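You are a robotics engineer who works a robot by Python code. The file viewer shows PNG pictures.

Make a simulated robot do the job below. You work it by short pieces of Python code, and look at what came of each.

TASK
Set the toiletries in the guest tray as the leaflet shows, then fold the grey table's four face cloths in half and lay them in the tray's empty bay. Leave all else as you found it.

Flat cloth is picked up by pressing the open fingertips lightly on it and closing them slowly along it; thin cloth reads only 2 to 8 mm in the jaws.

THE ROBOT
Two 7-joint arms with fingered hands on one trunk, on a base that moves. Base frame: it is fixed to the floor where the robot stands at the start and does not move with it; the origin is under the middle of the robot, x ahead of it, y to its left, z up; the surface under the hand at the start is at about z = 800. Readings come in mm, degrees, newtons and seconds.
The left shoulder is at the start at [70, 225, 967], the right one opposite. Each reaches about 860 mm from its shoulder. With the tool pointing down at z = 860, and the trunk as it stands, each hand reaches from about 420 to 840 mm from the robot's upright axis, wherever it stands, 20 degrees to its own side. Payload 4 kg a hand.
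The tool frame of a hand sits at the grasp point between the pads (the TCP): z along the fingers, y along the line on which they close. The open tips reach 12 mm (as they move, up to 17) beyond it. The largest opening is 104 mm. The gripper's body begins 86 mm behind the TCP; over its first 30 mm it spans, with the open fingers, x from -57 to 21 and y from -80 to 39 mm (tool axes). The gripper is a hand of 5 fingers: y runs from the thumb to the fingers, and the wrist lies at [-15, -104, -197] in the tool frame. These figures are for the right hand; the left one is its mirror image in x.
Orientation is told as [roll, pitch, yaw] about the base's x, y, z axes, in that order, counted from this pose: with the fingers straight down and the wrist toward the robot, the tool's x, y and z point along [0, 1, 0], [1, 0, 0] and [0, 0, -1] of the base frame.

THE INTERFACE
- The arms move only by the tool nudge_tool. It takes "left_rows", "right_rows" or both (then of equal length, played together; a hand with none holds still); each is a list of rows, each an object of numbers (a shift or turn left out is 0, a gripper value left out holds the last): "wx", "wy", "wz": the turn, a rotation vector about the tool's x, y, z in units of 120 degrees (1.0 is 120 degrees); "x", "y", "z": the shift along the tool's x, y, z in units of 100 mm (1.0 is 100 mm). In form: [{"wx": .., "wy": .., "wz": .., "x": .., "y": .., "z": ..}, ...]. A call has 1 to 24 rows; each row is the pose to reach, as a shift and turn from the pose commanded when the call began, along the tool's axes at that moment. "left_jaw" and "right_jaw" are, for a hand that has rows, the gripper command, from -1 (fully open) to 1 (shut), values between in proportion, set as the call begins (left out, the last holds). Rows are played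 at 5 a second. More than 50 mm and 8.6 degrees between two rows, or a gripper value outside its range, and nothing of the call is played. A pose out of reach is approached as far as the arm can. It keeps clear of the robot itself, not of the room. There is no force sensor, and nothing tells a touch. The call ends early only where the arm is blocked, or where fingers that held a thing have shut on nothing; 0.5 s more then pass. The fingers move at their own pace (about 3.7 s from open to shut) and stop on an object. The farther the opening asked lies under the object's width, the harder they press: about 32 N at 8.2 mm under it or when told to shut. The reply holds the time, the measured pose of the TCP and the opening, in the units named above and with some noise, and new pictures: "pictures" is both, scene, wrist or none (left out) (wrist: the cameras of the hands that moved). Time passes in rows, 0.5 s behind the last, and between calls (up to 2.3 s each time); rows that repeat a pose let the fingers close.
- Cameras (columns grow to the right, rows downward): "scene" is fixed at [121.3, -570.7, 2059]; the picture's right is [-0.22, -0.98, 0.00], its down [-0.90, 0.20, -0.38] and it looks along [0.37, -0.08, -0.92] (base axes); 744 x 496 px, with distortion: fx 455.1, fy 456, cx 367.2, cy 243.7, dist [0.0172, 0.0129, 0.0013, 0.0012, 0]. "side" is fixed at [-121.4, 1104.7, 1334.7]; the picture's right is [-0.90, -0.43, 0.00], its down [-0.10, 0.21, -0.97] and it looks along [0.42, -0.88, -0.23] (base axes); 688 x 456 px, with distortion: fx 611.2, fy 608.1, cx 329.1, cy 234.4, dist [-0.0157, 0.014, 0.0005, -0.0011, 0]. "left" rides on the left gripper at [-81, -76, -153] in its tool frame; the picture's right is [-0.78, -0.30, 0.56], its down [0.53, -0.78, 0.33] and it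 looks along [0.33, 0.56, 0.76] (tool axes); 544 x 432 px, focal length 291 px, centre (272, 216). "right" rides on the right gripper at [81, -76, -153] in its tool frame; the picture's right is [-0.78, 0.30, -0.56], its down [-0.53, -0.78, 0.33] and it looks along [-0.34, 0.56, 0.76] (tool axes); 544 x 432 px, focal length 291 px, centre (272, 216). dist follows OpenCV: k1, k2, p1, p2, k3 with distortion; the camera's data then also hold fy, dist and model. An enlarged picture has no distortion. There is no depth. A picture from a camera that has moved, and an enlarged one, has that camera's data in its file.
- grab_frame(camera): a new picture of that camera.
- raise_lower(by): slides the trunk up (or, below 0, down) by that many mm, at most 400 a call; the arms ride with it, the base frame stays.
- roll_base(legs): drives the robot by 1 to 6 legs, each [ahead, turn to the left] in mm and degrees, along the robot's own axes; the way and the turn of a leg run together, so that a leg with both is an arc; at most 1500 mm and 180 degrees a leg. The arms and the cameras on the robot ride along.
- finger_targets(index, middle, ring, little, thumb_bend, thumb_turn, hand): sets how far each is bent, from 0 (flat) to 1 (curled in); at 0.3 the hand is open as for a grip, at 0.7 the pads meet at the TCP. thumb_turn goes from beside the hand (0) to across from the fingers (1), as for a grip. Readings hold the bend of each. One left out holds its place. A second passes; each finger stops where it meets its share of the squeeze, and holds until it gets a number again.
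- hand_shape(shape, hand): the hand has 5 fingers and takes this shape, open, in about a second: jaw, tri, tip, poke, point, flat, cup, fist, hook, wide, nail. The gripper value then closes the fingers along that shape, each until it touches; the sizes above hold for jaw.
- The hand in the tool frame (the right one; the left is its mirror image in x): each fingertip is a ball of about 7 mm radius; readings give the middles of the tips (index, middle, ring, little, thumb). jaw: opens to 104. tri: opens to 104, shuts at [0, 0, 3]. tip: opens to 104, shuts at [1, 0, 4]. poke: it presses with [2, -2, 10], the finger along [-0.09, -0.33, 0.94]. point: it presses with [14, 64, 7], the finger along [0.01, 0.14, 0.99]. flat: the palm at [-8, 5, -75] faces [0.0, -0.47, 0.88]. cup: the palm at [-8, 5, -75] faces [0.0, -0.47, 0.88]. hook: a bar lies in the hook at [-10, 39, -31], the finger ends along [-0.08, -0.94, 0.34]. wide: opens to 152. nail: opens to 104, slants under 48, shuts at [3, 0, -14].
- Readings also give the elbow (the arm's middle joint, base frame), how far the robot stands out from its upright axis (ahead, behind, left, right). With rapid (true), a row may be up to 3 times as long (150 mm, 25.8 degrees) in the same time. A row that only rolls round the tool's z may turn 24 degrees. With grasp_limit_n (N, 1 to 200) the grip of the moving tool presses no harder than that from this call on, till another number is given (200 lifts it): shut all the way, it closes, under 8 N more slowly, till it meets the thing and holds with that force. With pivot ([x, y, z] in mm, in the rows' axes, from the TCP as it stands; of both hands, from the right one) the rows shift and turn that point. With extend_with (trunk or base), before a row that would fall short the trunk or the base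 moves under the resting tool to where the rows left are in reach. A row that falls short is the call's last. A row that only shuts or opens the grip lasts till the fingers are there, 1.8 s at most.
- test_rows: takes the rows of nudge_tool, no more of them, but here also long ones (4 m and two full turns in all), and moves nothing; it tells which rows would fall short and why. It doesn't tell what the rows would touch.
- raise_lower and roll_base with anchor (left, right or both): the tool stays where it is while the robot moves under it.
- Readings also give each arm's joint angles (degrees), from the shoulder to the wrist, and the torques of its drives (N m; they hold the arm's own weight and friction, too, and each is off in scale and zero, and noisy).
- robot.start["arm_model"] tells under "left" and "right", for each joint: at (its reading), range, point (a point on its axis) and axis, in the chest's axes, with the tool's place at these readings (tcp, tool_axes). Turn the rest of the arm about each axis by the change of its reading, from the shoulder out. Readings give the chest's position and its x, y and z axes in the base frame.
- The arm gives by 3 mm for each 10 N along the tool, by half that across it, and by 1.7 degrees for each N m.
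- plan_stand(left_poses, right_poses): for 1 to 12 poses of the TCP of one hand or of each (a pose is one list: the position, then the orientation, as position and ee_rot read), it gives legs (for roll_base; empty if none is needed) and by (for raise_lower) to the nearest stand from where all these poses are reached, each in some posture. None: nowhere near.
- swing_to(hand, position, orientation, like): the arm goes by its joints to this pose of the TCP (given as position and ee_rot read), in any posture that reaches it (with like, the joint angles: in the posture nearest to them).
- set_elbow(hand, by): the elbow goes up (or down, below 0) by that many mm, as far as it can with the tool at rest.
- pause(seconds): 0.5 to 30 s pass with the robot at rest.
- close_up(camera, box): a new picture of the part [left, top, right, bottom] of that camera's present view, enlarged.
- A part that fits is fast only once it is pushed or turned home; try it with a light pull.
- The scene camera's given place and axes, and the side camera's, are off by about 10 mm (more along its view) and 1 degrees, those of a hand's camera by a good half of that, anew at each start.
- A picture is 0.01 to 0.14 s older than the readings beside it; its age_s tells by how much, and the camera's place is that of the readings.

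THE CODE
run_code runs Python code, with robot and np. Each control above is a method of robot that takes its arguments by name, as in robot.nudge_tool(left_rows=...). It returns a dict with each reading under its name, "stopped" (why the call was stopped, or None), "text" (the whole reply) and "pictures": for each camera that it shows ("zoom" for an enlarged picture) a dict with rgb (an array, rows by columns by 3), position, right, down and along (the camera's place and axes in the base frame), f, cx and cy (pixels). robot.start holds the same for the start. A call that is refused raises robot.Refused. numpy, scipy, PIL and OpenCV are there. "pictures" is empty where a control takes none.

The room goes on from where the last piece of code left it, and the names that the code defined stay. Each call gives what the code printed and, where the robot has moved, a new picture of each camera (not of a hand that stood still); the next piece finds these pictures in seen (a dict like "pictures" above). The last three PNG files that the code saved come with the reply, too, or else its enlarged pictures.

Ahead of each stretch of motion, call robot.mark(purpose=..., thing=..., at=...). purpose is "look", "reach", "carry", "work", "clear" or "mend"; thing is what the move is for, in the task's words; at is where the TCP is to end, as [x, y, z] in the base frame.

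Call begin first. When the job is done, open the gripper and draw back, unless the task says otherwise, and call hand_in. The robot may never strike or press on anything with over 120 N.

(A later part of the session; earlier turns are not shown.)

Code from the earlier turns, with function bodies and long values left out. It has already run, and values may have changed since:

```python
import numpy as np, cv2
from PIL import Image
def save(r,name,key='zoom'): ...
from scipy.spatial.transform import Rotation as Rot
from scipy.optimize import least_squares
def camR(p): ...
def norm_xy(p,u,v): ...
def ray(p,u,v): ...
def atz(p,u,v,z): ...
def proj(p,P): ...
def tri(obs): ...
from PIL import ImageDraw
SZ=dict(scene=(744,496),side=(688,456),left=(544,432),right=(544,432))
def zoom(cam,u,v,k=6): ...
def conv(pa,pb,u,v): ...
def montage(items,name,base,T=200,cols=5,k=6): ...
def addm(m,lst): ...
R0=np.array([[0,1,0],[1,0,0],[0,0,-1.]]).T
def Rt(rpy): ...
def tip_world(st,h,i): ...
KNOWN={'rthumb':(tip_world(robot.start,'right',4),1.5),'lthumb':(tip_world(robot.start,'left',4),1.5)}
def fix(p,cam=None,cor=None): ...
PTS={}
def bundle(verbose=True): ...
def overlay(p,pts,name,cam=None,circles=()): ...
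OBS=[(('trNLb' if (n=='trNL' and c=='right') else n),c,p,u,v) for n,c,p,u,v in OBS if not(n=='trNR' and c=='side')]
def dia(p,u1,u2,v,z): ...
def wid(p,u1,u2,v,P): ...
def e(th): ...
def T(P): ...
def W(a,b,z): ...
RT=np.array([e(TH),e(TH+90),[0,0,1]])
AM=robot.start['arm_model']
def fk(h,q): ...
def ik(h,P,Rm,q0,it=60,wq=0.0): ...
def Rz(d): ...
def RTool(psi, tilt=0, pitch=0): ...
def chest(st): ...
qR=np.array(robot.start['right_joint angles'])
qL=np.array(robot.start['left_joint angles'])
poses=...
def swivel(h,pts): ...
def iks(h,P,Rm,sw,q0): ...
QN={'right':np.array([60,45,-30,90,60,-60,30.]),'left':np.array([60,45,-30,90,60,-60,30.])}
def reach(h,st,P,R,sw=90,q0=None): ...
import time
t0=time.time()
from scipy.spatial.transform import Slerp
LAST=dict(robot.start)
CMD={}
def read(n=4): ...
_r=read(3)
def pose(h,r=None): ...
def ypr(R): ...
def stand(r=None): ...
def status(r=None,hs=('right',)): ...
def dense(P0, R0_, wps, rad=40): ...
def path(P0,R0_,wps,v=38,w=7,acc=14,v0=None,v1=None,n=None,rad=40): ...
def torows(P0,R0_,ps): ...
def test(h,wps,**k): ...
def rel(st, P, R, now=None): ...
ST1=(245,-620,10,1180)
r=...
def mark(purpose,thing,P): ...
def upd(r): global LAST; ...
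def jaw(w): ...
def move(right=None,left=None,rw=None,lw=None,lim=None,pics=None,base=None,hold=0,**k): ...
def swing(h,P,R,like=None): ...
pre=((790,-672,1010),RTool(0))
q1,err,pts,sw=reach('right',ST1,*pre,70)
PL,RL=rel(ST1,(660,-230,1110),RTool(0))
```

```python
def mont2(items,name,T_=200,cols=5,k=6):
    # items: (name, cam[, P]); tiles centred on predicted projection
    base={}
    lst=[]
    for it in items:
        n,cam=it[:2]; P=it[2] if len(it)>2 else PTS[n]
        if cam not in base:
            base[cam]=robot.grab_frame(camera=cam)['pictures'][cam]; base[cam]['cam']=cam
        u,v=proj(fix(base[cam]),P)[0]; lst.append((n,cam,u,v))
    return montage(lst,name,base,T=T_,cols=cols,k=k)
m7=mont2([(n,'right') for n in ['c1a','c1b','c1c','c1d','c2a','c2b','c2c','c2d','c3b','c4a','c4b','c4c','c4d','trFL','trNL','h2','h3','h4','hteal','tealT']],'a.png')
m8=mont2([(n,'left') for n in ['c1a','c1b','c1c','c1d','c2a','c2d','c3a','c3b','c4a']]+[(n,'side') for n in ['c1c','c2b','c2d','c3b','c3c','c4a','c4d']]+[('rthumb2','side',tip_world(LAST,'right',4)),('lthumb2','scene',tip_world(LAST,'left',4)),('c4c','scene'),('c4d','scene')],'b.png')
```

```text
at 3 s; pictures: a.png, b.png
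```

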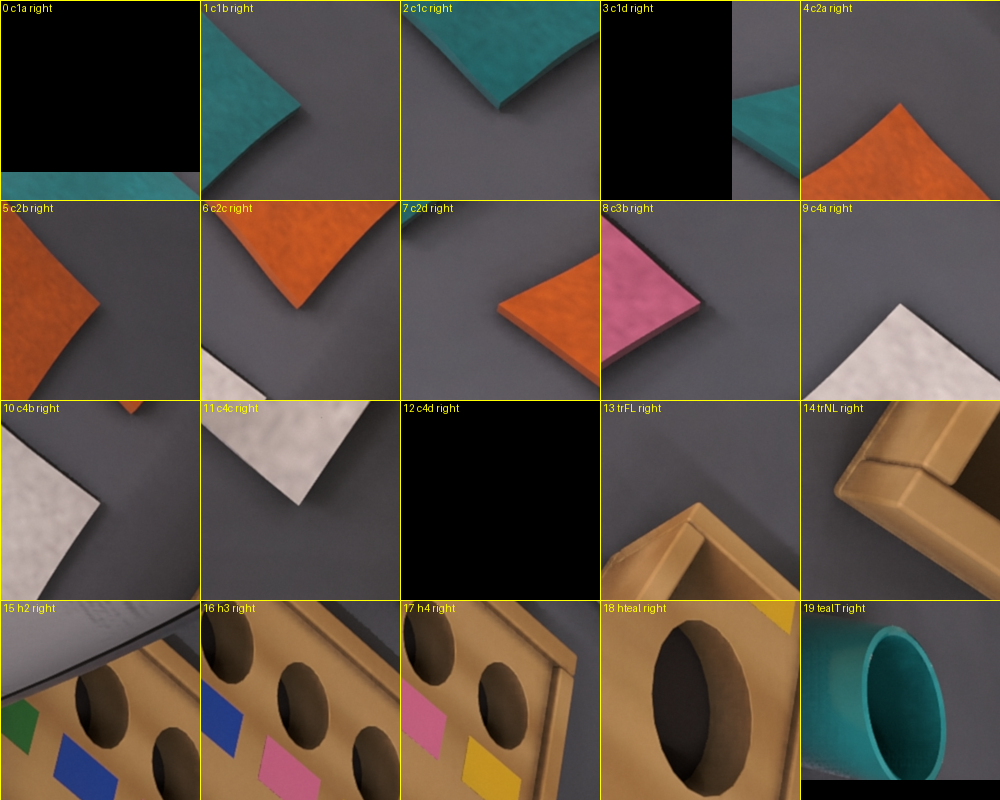

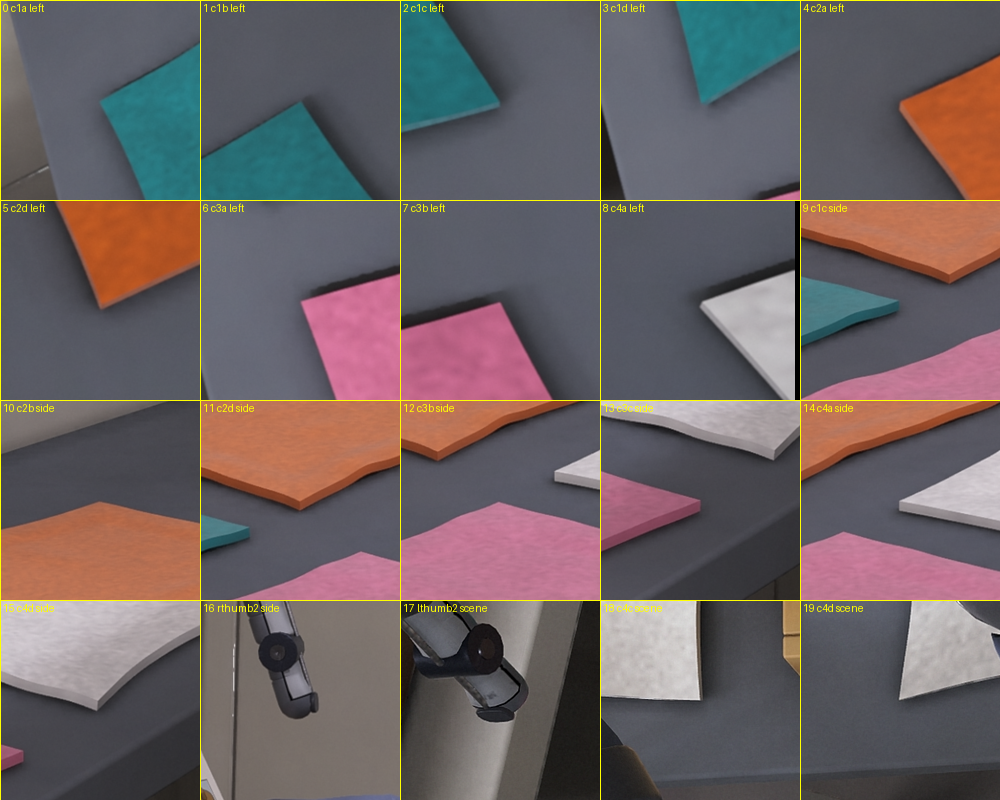

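```python
addm(m7,[(1,301,105),(2,498,104),(4,900,103),(5,100,304),(6,298,306),(7,499,304),(8,700,302),(9,900,303),(10,101,503),(11,299,505),(13,699,502),(15,102.5,705.5),(16,303,705),(17,503,705),(18,702,707),(19,904,707)])
addm(m8,[(0,100,101),(1,301,101),(2,500,101),(3,703,100),(4,901,102),(5,100,305),(6,301,302),(7,500,302),(8,702,302),(9,899,301),(10,100,502),(11,300,501),(12,499,502),(13,700,501),(14,900,501),(15,97,702),(16,297,699),(18,699,699),(19,899,699)])
KNOWN['rthumb2']=(tip_world(LAST,'right',4),1.5)
t0=time.time(); bundle(False); print(time.time()-t0)
for n in ['greenT','blueT','yelT','pinkT','cupT','tealT','lidT','soapT','h1','h2','h3','h4','hcup','hteal','hdish','hred','trNLb','trFL','c4a']: print(n,T(PTS[n]))
move(left=[(PL,RL)])
swing('right',*rel(ST1,*pre),like=q1); status(hs=('left','right'))
upd(robot.hand_shape(shape='tri',hand='right')); print(LAST['right_fingertips'],LAST['right_bend'])
```

```text
cost 20.67319722271065
scene [2.46, -0.01, -1.7, -0.03, 0.13, -0.48] [2.97, 3.84, 2.76, 0.15, 0.13, 0.19]
side [-3.77, -8.75, 6.94, 0.34, 0.04, -0.13] [5.32, 2.3, 3.5, 0.07, 0.21, 0.08]
left [0.41, -2.85, -8.81, 0.12, -0.01, 0.5] [1.45, 1.46, 1.59, 0.14, 0.1, 0.17]
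right [0.08, -0.57, 3.33, -0.43, 0.52, -0.09] [1.5, 1.32, 1.58, 0.14, 0.09, 0.16]
5.652624130249023
greenT [ 811.7 -660.2  886.8]
blueT [ 988.9 -664.   886.7]
yelT [1033.5 -763.6  886.7]
pinkT [  872.5 -1280.1   886.7]
cupT [ 892.  -679.6  888.1]
tealT [ 628.5 -995.6  854.5]
lidT [  713.5 -1251.7   829.6]
soapT [  596.  -1207.7   827.1]
h1 [ 694.6 -729.2  827.2]
h2 [ 694.5 -778.4  827.2]
h3 [ 694.6 -827.2  827.2]
h4 [ 694.4 -876.2  827.2]
hcup [ 606.7 -752.1  827.2]
hteal [ 606.6 -852.2  827.2]
hdish [ 491.3 -760.1  827.2]
hred [ 491.8 -860.1  827.2]
trNLb [ 418.  -373.   801.7]
trFL [ 736.1 -373.1  863.4]
c4a [658.6 -76.1 805.4]
t 9.1 stopped: None stand [   0.2    0.1    9.5 1180.4]
  left [ 418.9  385.2 1110.2] rpy [-0.2 -0.2 -0.2] w 103.7 q [ 70.  72. -40. 121.  78. -88.  34.] elbow [  93.  558. 1154.]
  right [ 544.8  -56.7 1010.6] rpy [ 0.2  0.  -0.6] w 103.7 q [  72.   39.  -64.  118.   47. -102.   74.] elbow [ 391. -361. 1107.]
[[8.1, 58.1, 2.9], [-8.8, 58.8, 4.4], [-25.6, -6.9, -51.7], [-37.1, -8.7, -56.4], [0.2, -60.6, 2.4]] [0.31, 0.3, 0.93, 0.92, 0.3, 0.97]
at 10 s; pictures: scene, right, left, side
```

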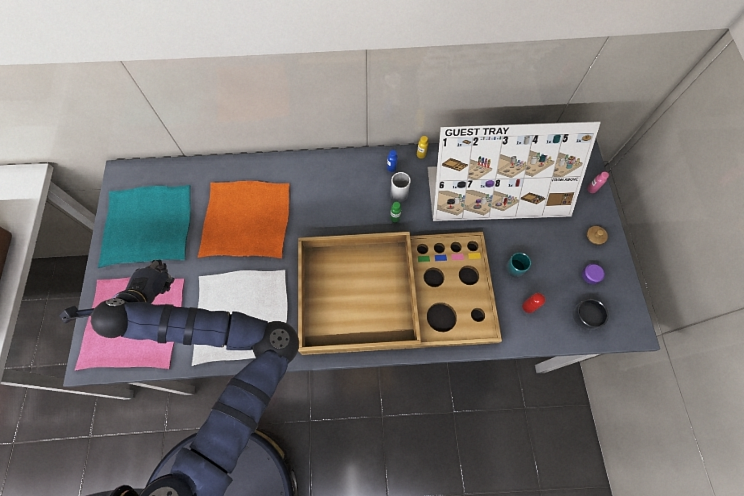

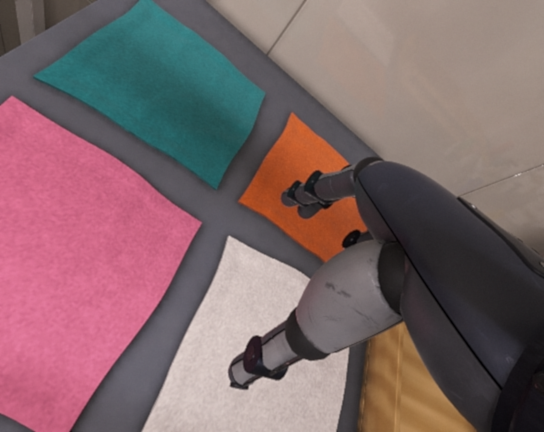

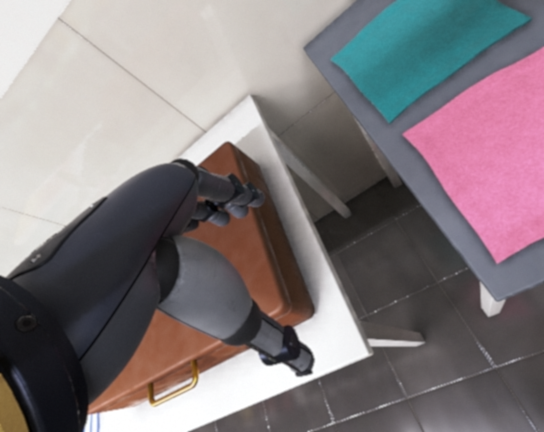

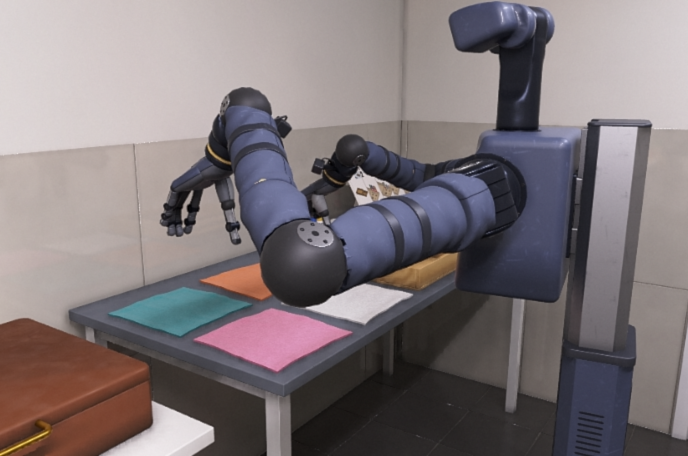

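```python
def testseq(h,seq,st=None):
    P,R=pose(h); ps=[rel(st,*s[:2]) if st is not None else s[:2] for s in seq]
    r=robot.test_rows(**{h+'_rows':torows(P,R,[(np.array(a,float),b) for a,b in ps])}); print(r['text'].split('\n')[0][:700]); return r
seq=[((812,-660,852),RTool(0)),((695,-729,900),RTool(0)),((695,-729,858),RTool(0)),((695,-729,950),RTool(0)),((989,-664,940),RTool(-10)),((989,-664,852),RTool(-10)),((900,-700,990),RTool(0)),((695,-778,858),RTool(0)),((695,-778,950),RTool(0)),((700,-1280,950),RTool(-15)),((872,-1280,940),RTool(-15)),((872,-1280,852),RTool(-15)),((720,-1280,950),RTool(-15)),((695,-827,858),RTool(0)),((695,-827,950),RTool(0)),((760,-650,950),RTool(-20)),((1030,-690,930),RTool(-65,15)),((1033,-764,852),RTool(-65,15)),((800,-650,990),RTool(-20,15)),((694,-876,858),RTool(0,15))]
for st in [ST1,(245,-620,10,1150),(260,-600,8,1180),(255,-640,14,1180)]:
    print(st); now=stand(); 
    testseq('right',seq,st)
def sim(legs,st):
    a,b,h=st[:3]; tr=[(a,b,h)]
    for d,t in legs:
        for k in range(20):
            hm=np.radians(h+t/40); a+=d/20*np.cos(hm); b+=d/20*np.sin(hm); h+=t/20
        tr.append((a,b,h))
    return np.array(tr)
def solve_legs(f,x0,goal):
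    s=least_squares(lambda x:np.r_[sim(f(x),stand())[-1]-goal[:3],1e-3*(x-x0)],np.array(x0,float)); L=[[round(float(a),1),round(float(b),1)] for a,b in f(s.x)]; print(L,sim(L,stand())); return L
legs=solve_legs(lambda x:[[60,x[0]],[x[1],0],[120,x[2]]],[-90,500,90],ST1)
```

```text
(245, -620, 10, 1180)
every row is in reach
(245, -620, 10, 1150)
every row is in reach
(260, -600, 8, 1180)
right hand would fall short: row 9, 10, 15 (row 9: joint 4 at its end (1 is at the shoulder); short by 12.0 mm and 0.0 degrees; another posture of the arm reaches the last pose; with extend_with the robot looks for a place from which the rows are in reach)
(255, -640, 14, 1180)
right hand would fall short: row 9, 10, 15, 16 (row 9: joint 4 at its end (1 is at the shoulder); short by 58.0 mm and 0.0 degrees; another posture of the arm reaches the last pose; with extend_with the robot looks for a place from which the rows are in reach)
[[60.0, -87.7], [539.9, 0.0], [120.0, 88.2]] [[   0.2    0.1    9.5]
 [  45.   -30.6  -78.2]
 [ 155.  -559.1  -78.2]
 [ 244.8 -620.1    9.9]]
at 10 s; pictures: scene, side
```

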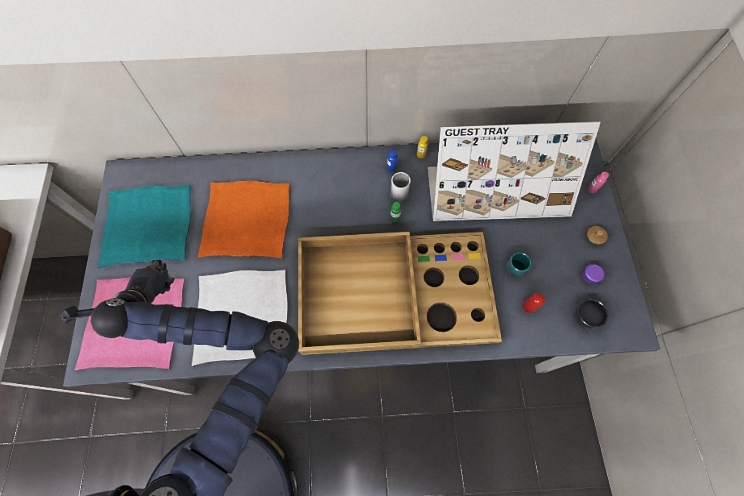

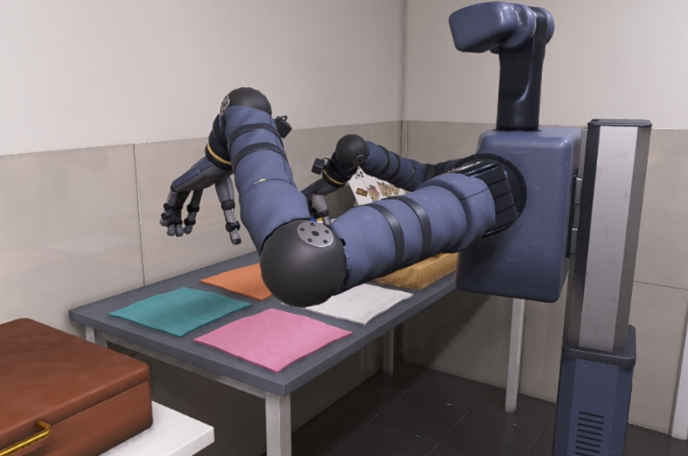

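```python
for st in [(232,-618,9,1180),(220,-612,8,1180),(210,-612,8,1180)]:
    print(st); testseq('right',seq,st)
```

```text
(232, -618, 9, 1180)
every row is in reach
(220, -612, 8, 1180)
every row is in reach
(210, -612, 8, 1180)
right hand would fall short: row 12, 17, 18 (row 12: the arm is stretched; short by 33.0 mm and 0.0 degrees; another posture of the arm reaches the last pose; with extend_with the robot looks for a place from which the rows are in reach)
at 10 s; pictures: scene, side
```

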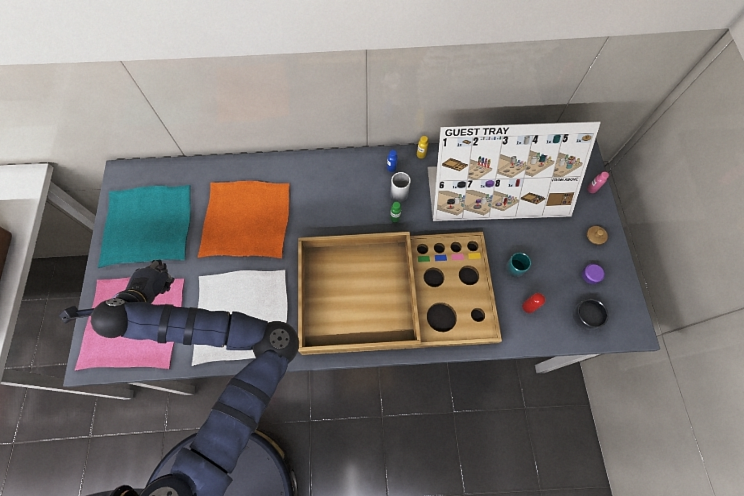

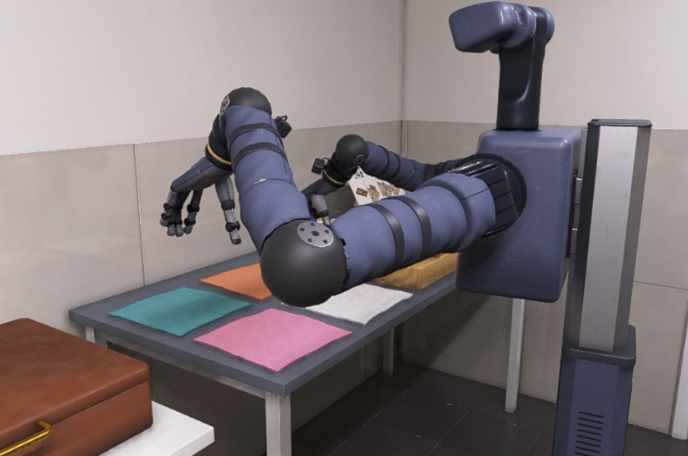

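```python
ST1=(236,-614,9,1180)
legs=solve_legs(lambda x:[[60,x[0]],[x[1],0],[120,x[2]]],[-90,500,90],ST1)
mark('reach','green shampoo bottle',(812,-660,852))
upd(robot.roll_base(legs=legs)); status(hs=('left','right')); print(LAST['robot x, y, heading'],LAST['right_fingertips'])
```

```text
[[60.0, -88.3], [531.0, 0.0], [120.0, 87.9]] [[   0.2    0.1    9.5]
 [  44.8  -30.8  -78.9]
 [ 147.5 -551.7  -78.9]
 [ 236.5 -613.9    9.1]]
t 20.7 stopped: None stand [ 235.4 -610.5    8.9 1180.3]
  left [ 658.1 -229.5 1110.5] rpy [-0.1 -0.2 -0.8] w 103.7 q [ 70.  72. -40. 121.  78. -88.  34.] elbow [ 333.  -54. 1154.]
  right [ 779.1 -673.3 1010.4] rpy [ 0.2  0.1 -1.1] w 102.1 q [  72.   39.  -63.  118.   47. -102.   74.] elbow [ 623. -976. 1106.]
[133.1, -641.1, -0.9] [[8.1, 58.1, 2.9], [-8.8, 58.8, 4.4], [-24.4, -6.6, -54.9], [-37.6, -7.8, -61.3], [0.2, -60.6, 2.4]]
at 21 s; pictures: scene, right, left, side
```

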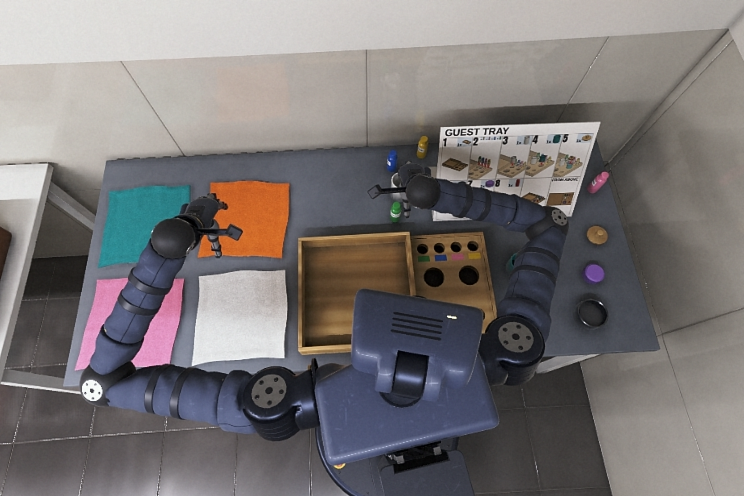

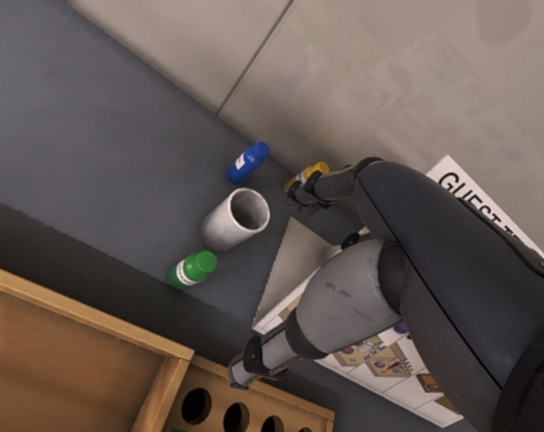

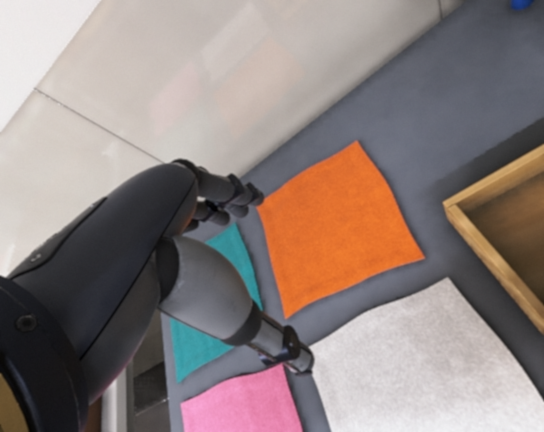

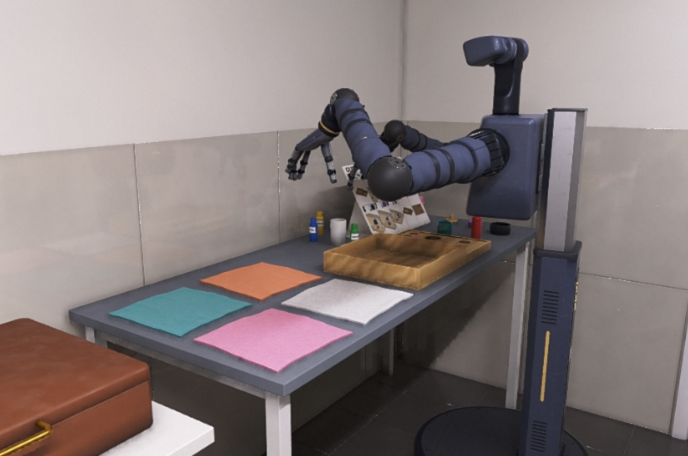

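```python
m9=mont2([(n,'right') for n in ['greenT','blueT','yelT','cupT','h1','h2','h3','trFM','leafTL','leafBL']]+[(n,'left') for n in ['c2a','c2b','c2c','c2d','c4b','trFL']]+[('dishT','side',W(475,-1172,828)),('trNR','side',W(416,-911,832)),('hdish','side'),('hcup','side')],'a.png')
```

```text
at 21 s; pictures: a.png
```

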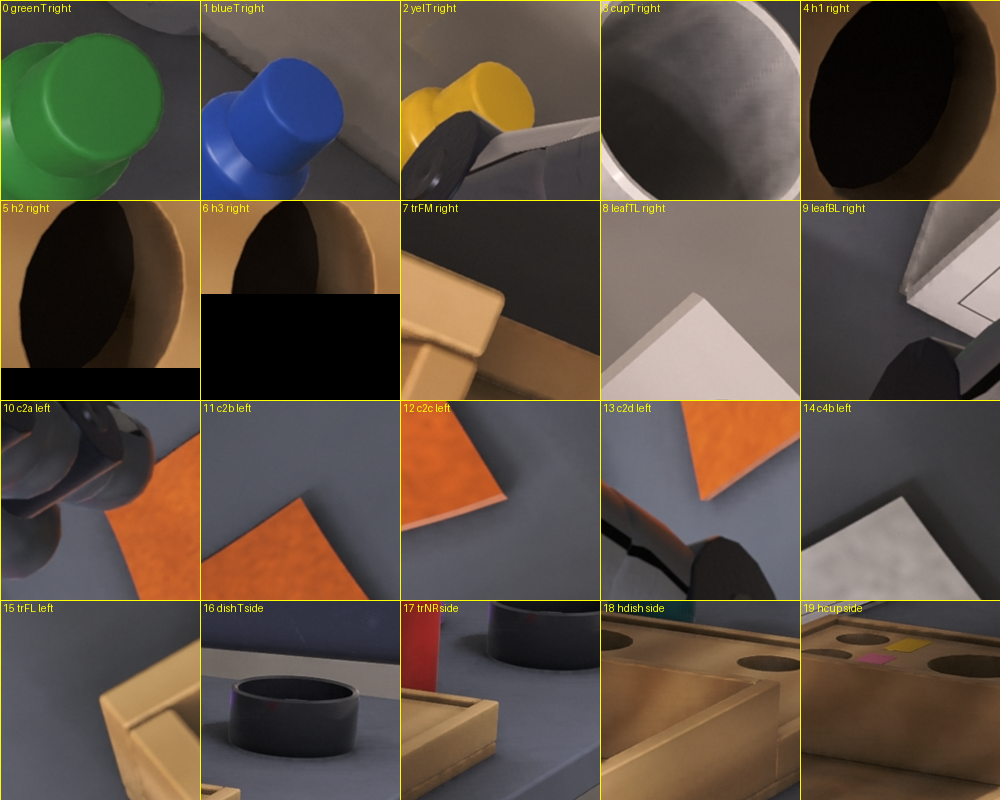

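```python
from scipy.ndimage import map_coordinates, gaussian_filter
BASE={}
def frame(cam):
    p=robot.grab_frame(camera=cam)['pictures'][cam]; p['cam']=cam; BASE[cam]=p; return p
def view(cam,P,size,kmax=6):
    # enlarged picture round table-frame point P, about size mm across its height
    b=fix(frame(cam)); Pw=W(*P); u,v=proj(b,Pw)[0]; d=(Pw-b['position'])@b['along']
    k=float(np.clip(SZ[cam][1]/(size*b['f']/d),1,kmax)); return zoom(cam,u,v,k)
def projT(p,P): return proj(fix(p),np.atleast_2d(P)@RT)
def atzT(p,u,v,z): return T(atz(fix(p),u,v,z))
def circ(C,r,t): return np.array(C,float)+r*np.stack([np.cos(t),np.sin(t),0*t],1)
def fitc(p,C,r,rng=(2.5,1.2,0.8),arc=(0,360),fixr=False,n=72):
    im=gaussian_filter(np.sqrt(p['rgb'].astype(float)+4),(1.2,1.2,0)); C=np.array(C,float); H_,W_=im.shape[:2]
    t=np.radians(np.linspace(arc[0],arc[1],n,endpoint=False))
    for g in rng:
        ds=np.linspace(-g,g,41); E=[];wt=[]
        uv=np.array([projT(p,circ(C,r+d,t)) for d in ds])
        val=np.stack([map_coordinates(im[...,c],[uv[...,1]-0.5,uv[...,0]-0.5],order=1,mode='nearest') for c in range(3)],-1)
        gr=np.linalg.norm(np.gradient(val,axis=0),axis=-1)
        for j in range(n):
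            i=gr[:,j].argmax()
            if 0<i<40 and 2<uv[i,j,0]<W_-2 and 2<uv[i,j,1]<H_-2: E.append(circ(C,r+ds[i],t[j:j+1])[0,:2]); wt.append(gr[i,j])
        E=np.array(E); r_=r
        s=least_squares(lambda x:np.r_[np.linalg.norm(E-x[:2],axis=1)-(r_ if fixr else x[2]),1e-3*(x[2]-r_)],np.r_[C[:2],r],loss='cauchy',f_scale=0.2)
        C[:2]=s.x[:2]; r=r if fixr else s.x[2]
    return C,r,float(np.mean(np.abs(s.fun[:-1])<0.3)*len(E)/n)
def draw(p,circles=(),pts=(),lines=()):
    im=Image.fromarray(p['rgb']).convert('RGB'); D=ImageDraw.Draw(im)
    for i,c in enumerate(circles):
        col=c[2] if len(c)>2 else (0,255,255)
        for a in projT(p,circ(c[0],c[1],np.linspace(0,2*np.pi,49))): D.ellipse([a[0]-1.3,a[1]-1.3,a[0]+.3,a[1]+.3],fill=col)
    for P in pts:
        u,v=projT(p,P)[0]; D.line([u-5,v,u+5,v],fill=(255,255,0)); D.line([u,v-5,u,v+5],fill=(255,255,0))
    for L in lines:
        D.line([tuple(x) for x in projT(p,np.array(L,float))],fill=(0,255,0))
    return im
def sheet(ims,name,cols=2):
    w=max(i.width for i in ims); h=max(i.height for i in ims); M=Image.new('RGB',(w*min(cols,len(ims)),h*((len(ims)+cols-1)//cols)))
    for i,im in enumerate(ims): M.paste(im,((i%cols)*w,(i//cols)*h))
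    M.save(name)
np.set_printoptions(precision=2)
ims=[]
for n,r in [('h1',16.3),('cupT',28.3),('greenT',11),('blueT',11)]:
    C0=T(PTS[n]); p=view('right',C0,4*r); C,r1,q=fitc(p,C0,r); print(n,C0,C,r1,q); ims.append(draw(p,[(C,r1)]))
    if n in('h1','cupT'): OBS.append((n,'right',{k:v for k,v in p.items() if k!='rgb'},*projT(p,C)[0]))
sheet(ims,'a.png')
ims=[]
for n,r in [('h1',16.3),('h2',16.3),('h3',16.3),('h4',16.3),('hcup',29.5),('hteal',29.5)]:
    C0=T(PTS[n]); p=view('scene',C0,4*r); C,r1,q=fitc(p,C0,r); print(n,C0,C,r1,q); ims.append(draw(p,[(C,r1)]).crop((220,100,520,400)))
sheet(ims,'b.png',3)
```

```text
h1 [ 694.65 -729.22  827.22] [ 695.46 -729.99  827.22] 16.288493830502077 0.9861111111111112
cupT [ 892.03 -679.61  888.08] [ 892.48 -680.14  888.08] 27.92056872673256 0.861111111111111
greenT [ 811.73 -660.18  886.78] [ 812.76 -660.48  886.78] 10.674299147359969 0.8333333333333334
blueT [ 988.95 -664.04  886.73] [ 989.76 -664.76  886.73] 10.769890892508563 0.8472222222222222
h1 [ 694.65 -729.22  827.22] [ 694.92 -729.29  827.22] 16.23133340073307 0.9444444444444444
h2 [ 694.48 -778.37  827.22] [ 694.73 -778.22  827.22] 16.249344929739106 0.9305555555555556
h3 [ 694.61 -827.2   827.22] [ 694.73 -827.29  827.22] 16.214317146255745 0.9583333333333334
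h4 [ 694.37 -876.17  827.22] [ 694.62 -876.24  827.22] 16.266312617916142 0.9305555555555556
hcup [ 606.72 -752.1   827.22] [ 606.86 -752.35  827.22] 29.160101053756076 0.9444444444444444
hteal [ 606.61 -852.24  827.23] [ 606.91 -852.19  827.23] 29.136064833986303 0.8888888888888888
at 21 s; pictures: a.png, b.png
```

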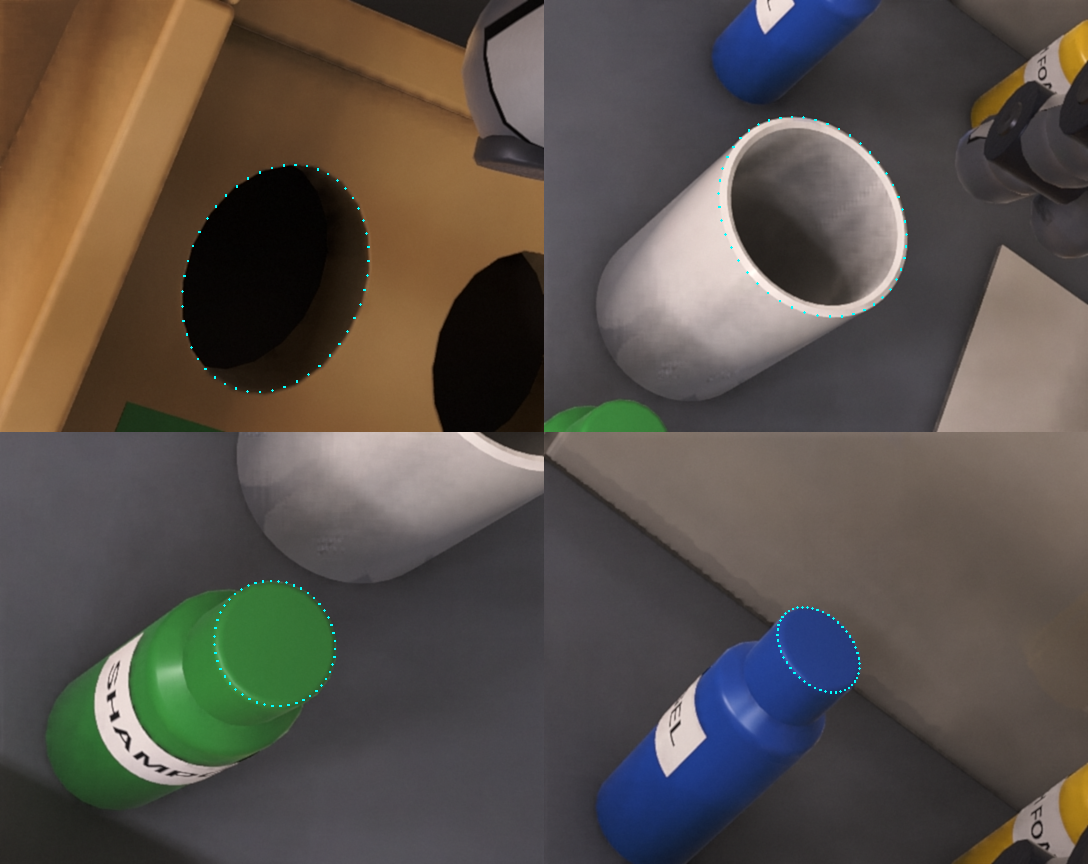

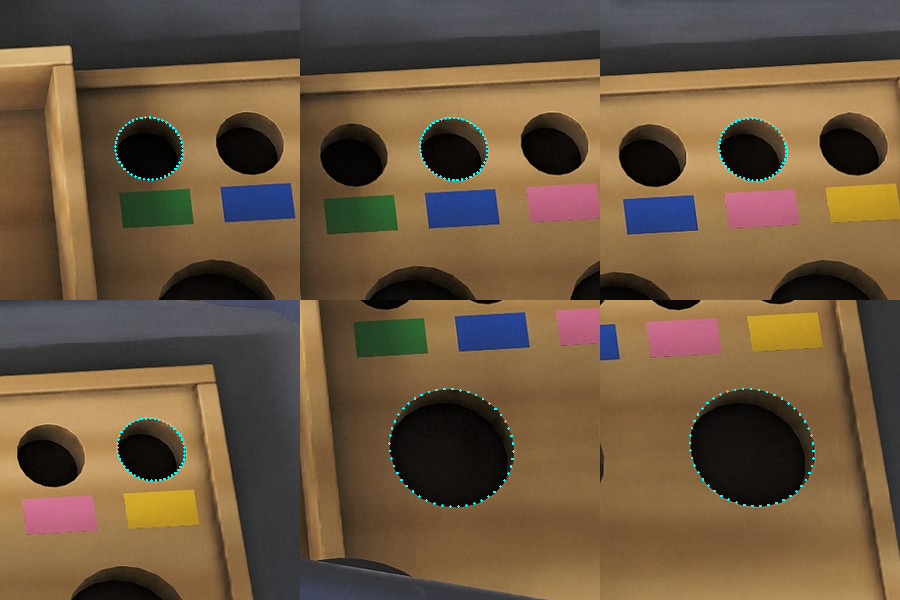

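```python
addm(m9,[(0,105,95),(1,299,101),(7,503,297),(8,704,299),(11,301,498),(12,504,494),(13,704,496),(14,902,496),(15,101,697),(16,295,688),(17,498,702)])
OBS=[o for o in OBS if not (o[0] in('greenT','blueT') and o[1]=='right')]
for n,C in [('greenT',(812.76,-660.48,886.78)),('blueT',(989.76,-664.76,886.73))]:
    p=BASE['right']; p=view('right',C,44); OBS.append((n,'right',{k:v for k,v in p.items() if k!='rgb'},*projT(p,C)[0]))
PTS['dishT']=W(475,-1172,830); PTS['trNR']=W(416,-911,832)
bundle(False)
for n in ['greenT','blueT','yelT','pinkT','cupT','tealT','lidT','soapT','dishT','h1','h2','h3','h4','hcup','hteal','hdish','hred','trNLb','trFL','trFM','trNR','c4a','leafTL','leafBL']: print(n,T(PTS[n]))
G=T(PTS['greenT']); Rg=RTool(30)
def tcp_for(C,R,off=(-0.5,0,0)): return np.array(C,float)-R@np.array(off,float)
mark('reach','green shampoo bottle',(G[0],G[1],855))
move(right=[(tcp_for((G[0],G[1],940),Rg),Rg),(tcp_for((G[0],G[1],900),Rg),Rg)],rw=46,v=20,w=6); status(); print(LAST['right_fingertips'])
sheet([draw(view('side',(812,-660,915),170)),draw(view('right',(812,-660,880),150))],'a.png')
```

```text
res c2c right [0.38 0.85]
cost 23.834489932594124
scene [4.89, -0.58, -2.92, -0.02, 0.2, -0.45] [2.39, 3.36, 1.67, 0.14, 0.09, 0.05]
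side [-2.79, -8.2, 4.31, 0.33, 0.07, -0.12] [1.92, 2.06, 2.18, 0.05, 0.06, 0.06]
left [0.29, -2.47, -9.32, 0.14, 0.02, 0.53] [1.38, 1.36, 1.51, 0.08, 0.07, 0.07]
right [0.19, 0.07, 3.23, -0.46, 0.51, -0.05] [1.37, 1.22, 1.44, 0.06, 0.05, 0.06]
greenT [ 812.43 -661.06  886.39]
blueT [ 989.78 -665.06  886.34]
yelT [1034.42 -764.57  886.32]
pinkT [  873.43 -1281.56   886.35]
cupT [ 892.55 -680.63  887.63]
tealT [ 629.08 -997.15  854.11]
lidT [  714.08 -1253.2    829.4 ]
soapT [  596.48 -1209.36   826.79]
dishT [  476.87 -1170.54   835.93]
h1 [ 695.12 -730.62  826.74]
h2 [ 695.01 -779.58  826.74]
h3 [ 695.17 -828.47  826.73]
h4 [ 694.97 -877.51  826.73]
hcup [ 607.09 -753.4   826.74]
hteal [ 607.04 -853.63  826.74]
hdish [ 491.5  -761.53  826.74]
hred [ 492.06 -861.6   826.72]
trNLb [ 417.84 -373.92  800.97]
trFL [ 736.53 -373.65  862.87]
trFM [ 736.62 -692.59  862.82]
trNR [ 417.03 -912.66  830.31]
c4a [658.56 -76.24 804.72]
leafTL [ 943.05 -779.17 1064.51]
leafBL [ 793.75 -775.21  802.49]
t 23.0 stopped: None stand [ 235.3  -610.35    8.84 1181.2 ]
  right [ 812.05 -660.43  900.5 ] rpy [-0.1   0.1  29.95] w 45.5 q [ 61.  44. -68. 108.  48. -68.  40.] elbow [  592. -1002.  1067.]
[[9.1, 29.6, 3.8], [-8.7, 30.0, 4.5], [-24.4, -6.6, -54.9], [-35.8, -7.7, -62.0], [0.2, -30.5, 3.1]]
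at 23 s; pictures: scene, right, side, a.png
```

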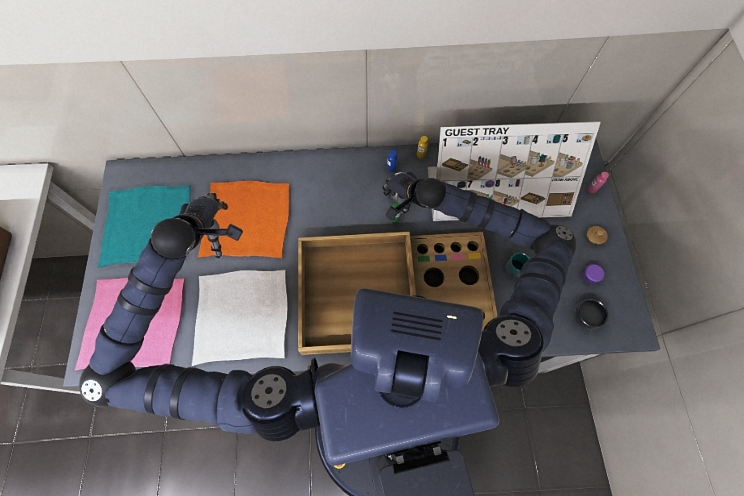

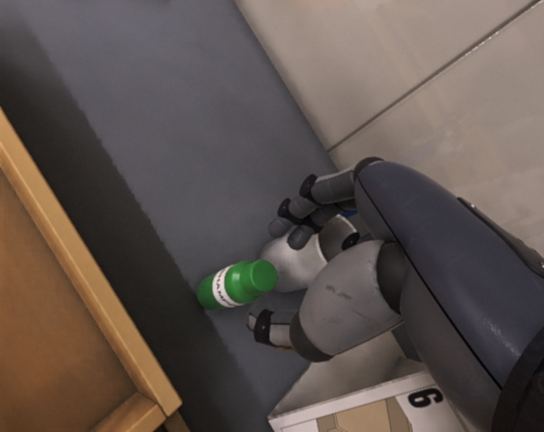

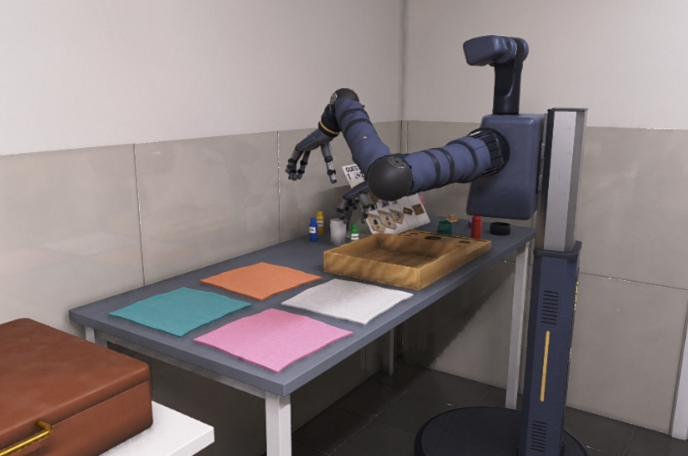

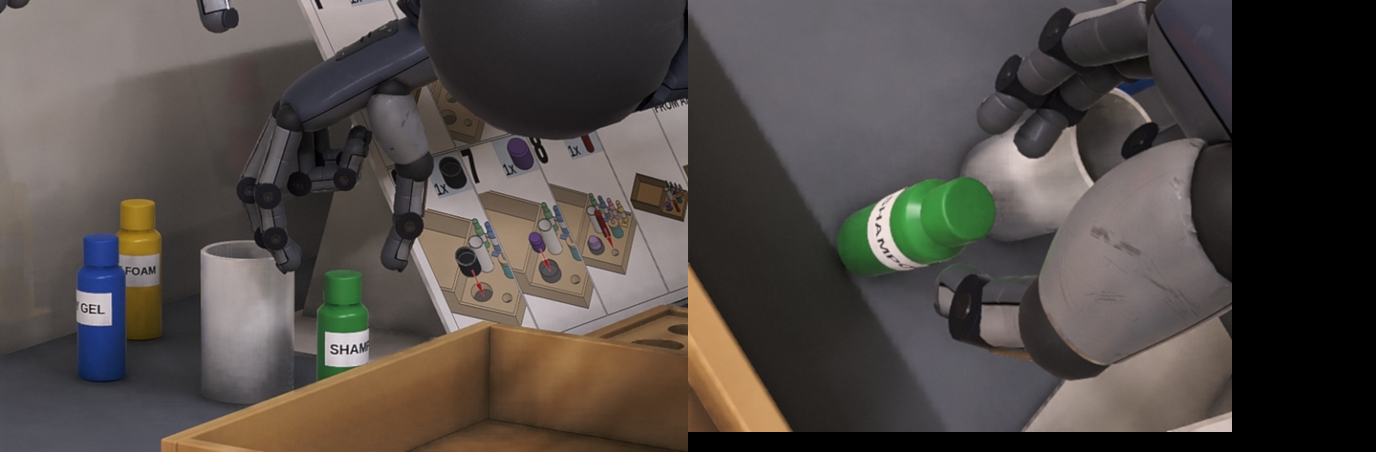

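```python
p=view('right',G,50); C,r1,q=fitc(p,G,10.7); print(G,C,r1,q)
if q>0.6 and np.linalg.norm(C-G)<2: G=C
OBS.append(('greenT','right',{k:v for k,v in p.items() if k!='rgb'},*projT(p,C)[0]))
move(right=[(tcp_for((G[0],G[1],855),Rg),Rg)],v=16,acc=8); status()
def grip(h,w,lim=None,n=1,pics=None):
    a={h+'_rows':[dict(x=0.)]*n,h+'_jaw':jaw(w)}
    if lim: a['grasp_limit_n']=lim
    if pics: a['pictures']=pics
    r=upd(robot.nudge_tool(**a)); print('grip',r[h+'_width'],r[h+'_fingertips'],r['stopped']); return r
grip('right',0,lim=10); status()
def bottle_circles(C,z0=801): return [((C[0],C[1],z0),14.8),((C[0],C[1],z0+85.5),10.7)]
sheet([draw(view('side',(812,-660,870),170),bottle_circles(G)),draw(view('right',(812,-660,845),100),bottle_circles(G))],'a.png')
```

```text
[ 812.43 -661.06  886.39] [ 813.25 -659.27  886.39] 10.352801078072428 0.6111111111111112
t 24.1 stopped: None stand [ 235.4  -610.33    8.84 1181.2 ]
  right [ 813.21 -659.43  854.5 ] rpy [-0.1   0.2  29.85] w 45.5 q [ 57.  43. -70. 105.  43. -63.  41.] elbow [ 585. -999. 1047.]
grip 23.9 [[8.8, 18.7, 3.9], [-9.1, 18.0, 4.2], [-24.0, -7.3, -59.8], [-35.6, -8.0, -66.5], [-0.6, -20.7, 2.6]] None
t 26.0 stopped: None stand [ 235.5  -610.32    8.84 1181.1 ]
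  right [ 813.4 -659.4  854.7] rpy [-0.1   0.1  29.85] w 23.9 q [ 57.  43. -70. 105.  43. -63.  41.] elbow [ 585. -999. 1047.]
at 26 s; pictures: scene, right, side, a.png
```

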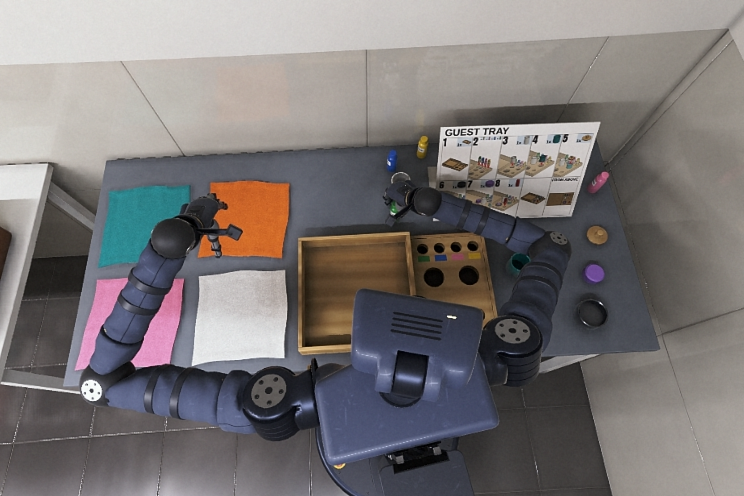

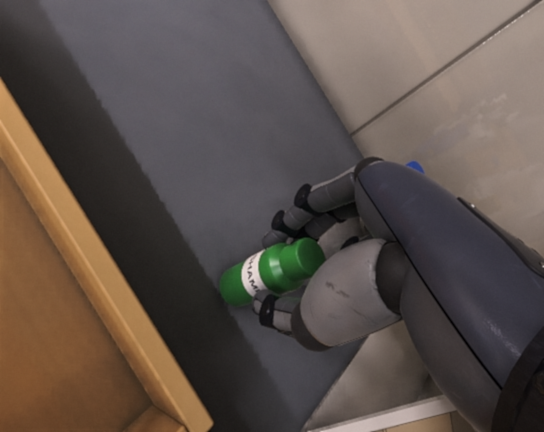

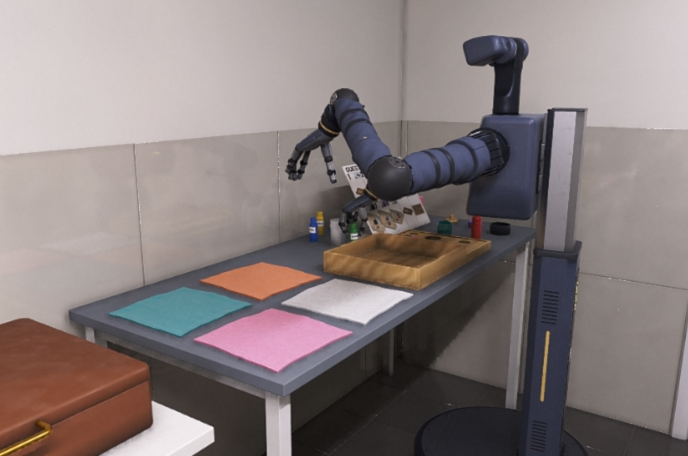

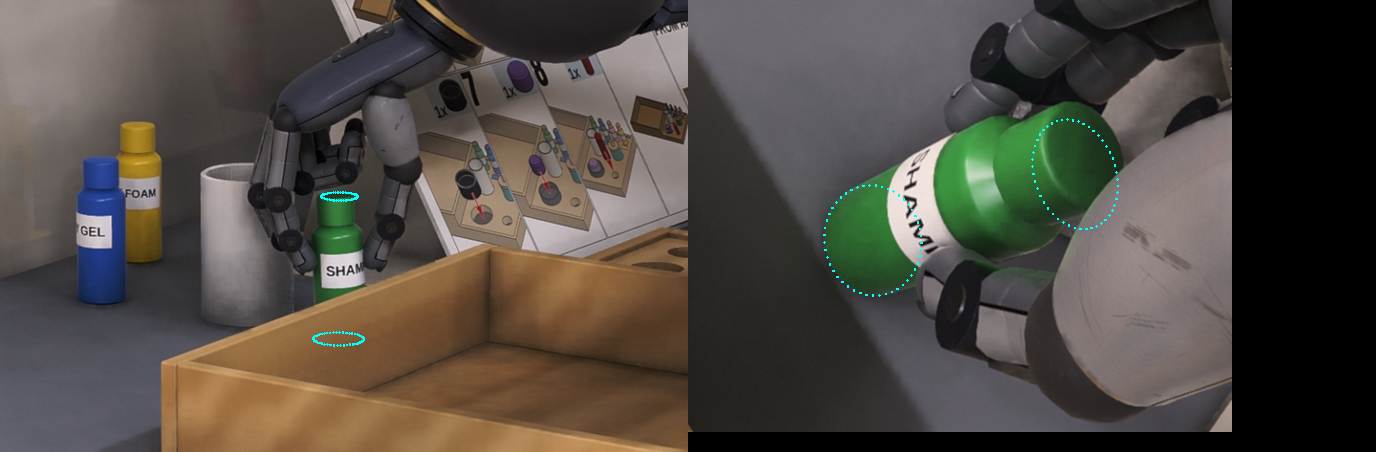

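```python
H1=T(PTS['h1']); ZP=826.7; ZT=801.0
hold_z=pose('right')[0][2]-ZT; print(hold_z)
Rp=RTool(10)
mark('carry','green shampoo bottle',(H1[0],H1[1],ZP-20+hold_z))
P0=pose('right')[0]
move(right=[((P0[0],P0[1],928),Rg,30),((H1[0],H1[1],928),Rp,30),((H1[0],H1[1],ZP+7+hold_z),Rp)],v=26,acc=10); status()
def held_view(C,zb,r,H,rh,size=110,h=85.5,rt=10.7):
    p=view('right',(C[0],C[1],zb+20),size); return p,draw(p,[((C[0],C[1],zb),r),((C[0],C[1],zb+h),rt),(H,rh,(255,255,0))])
P,R=pose('right')
p,im=held_view(P,P[2]-hold_z,14.8,H1,16.25)
ps=view('scene',(H1[0],H1[1],850),150)
sheet([im,draw(ps,[((P[0],P[1],P[2]-hold_z),14.8),(H1,16.25,(255,255,0))])],'a.png')
```

```text
53.700000000000045
t 28.7 stopped: None stand [ 235.39 -610.23    8.84 1180.4 ]
  right [ 695.27 -731.07  886.8 ] rpy [ 0.1   0.   10.25] w 23.9 q [ 51.  59. -69. 136.  32. -82.  72.] elbow [  528. -1068.  1068.]
at 29 s; pictures: scene, right, side, a.png
```

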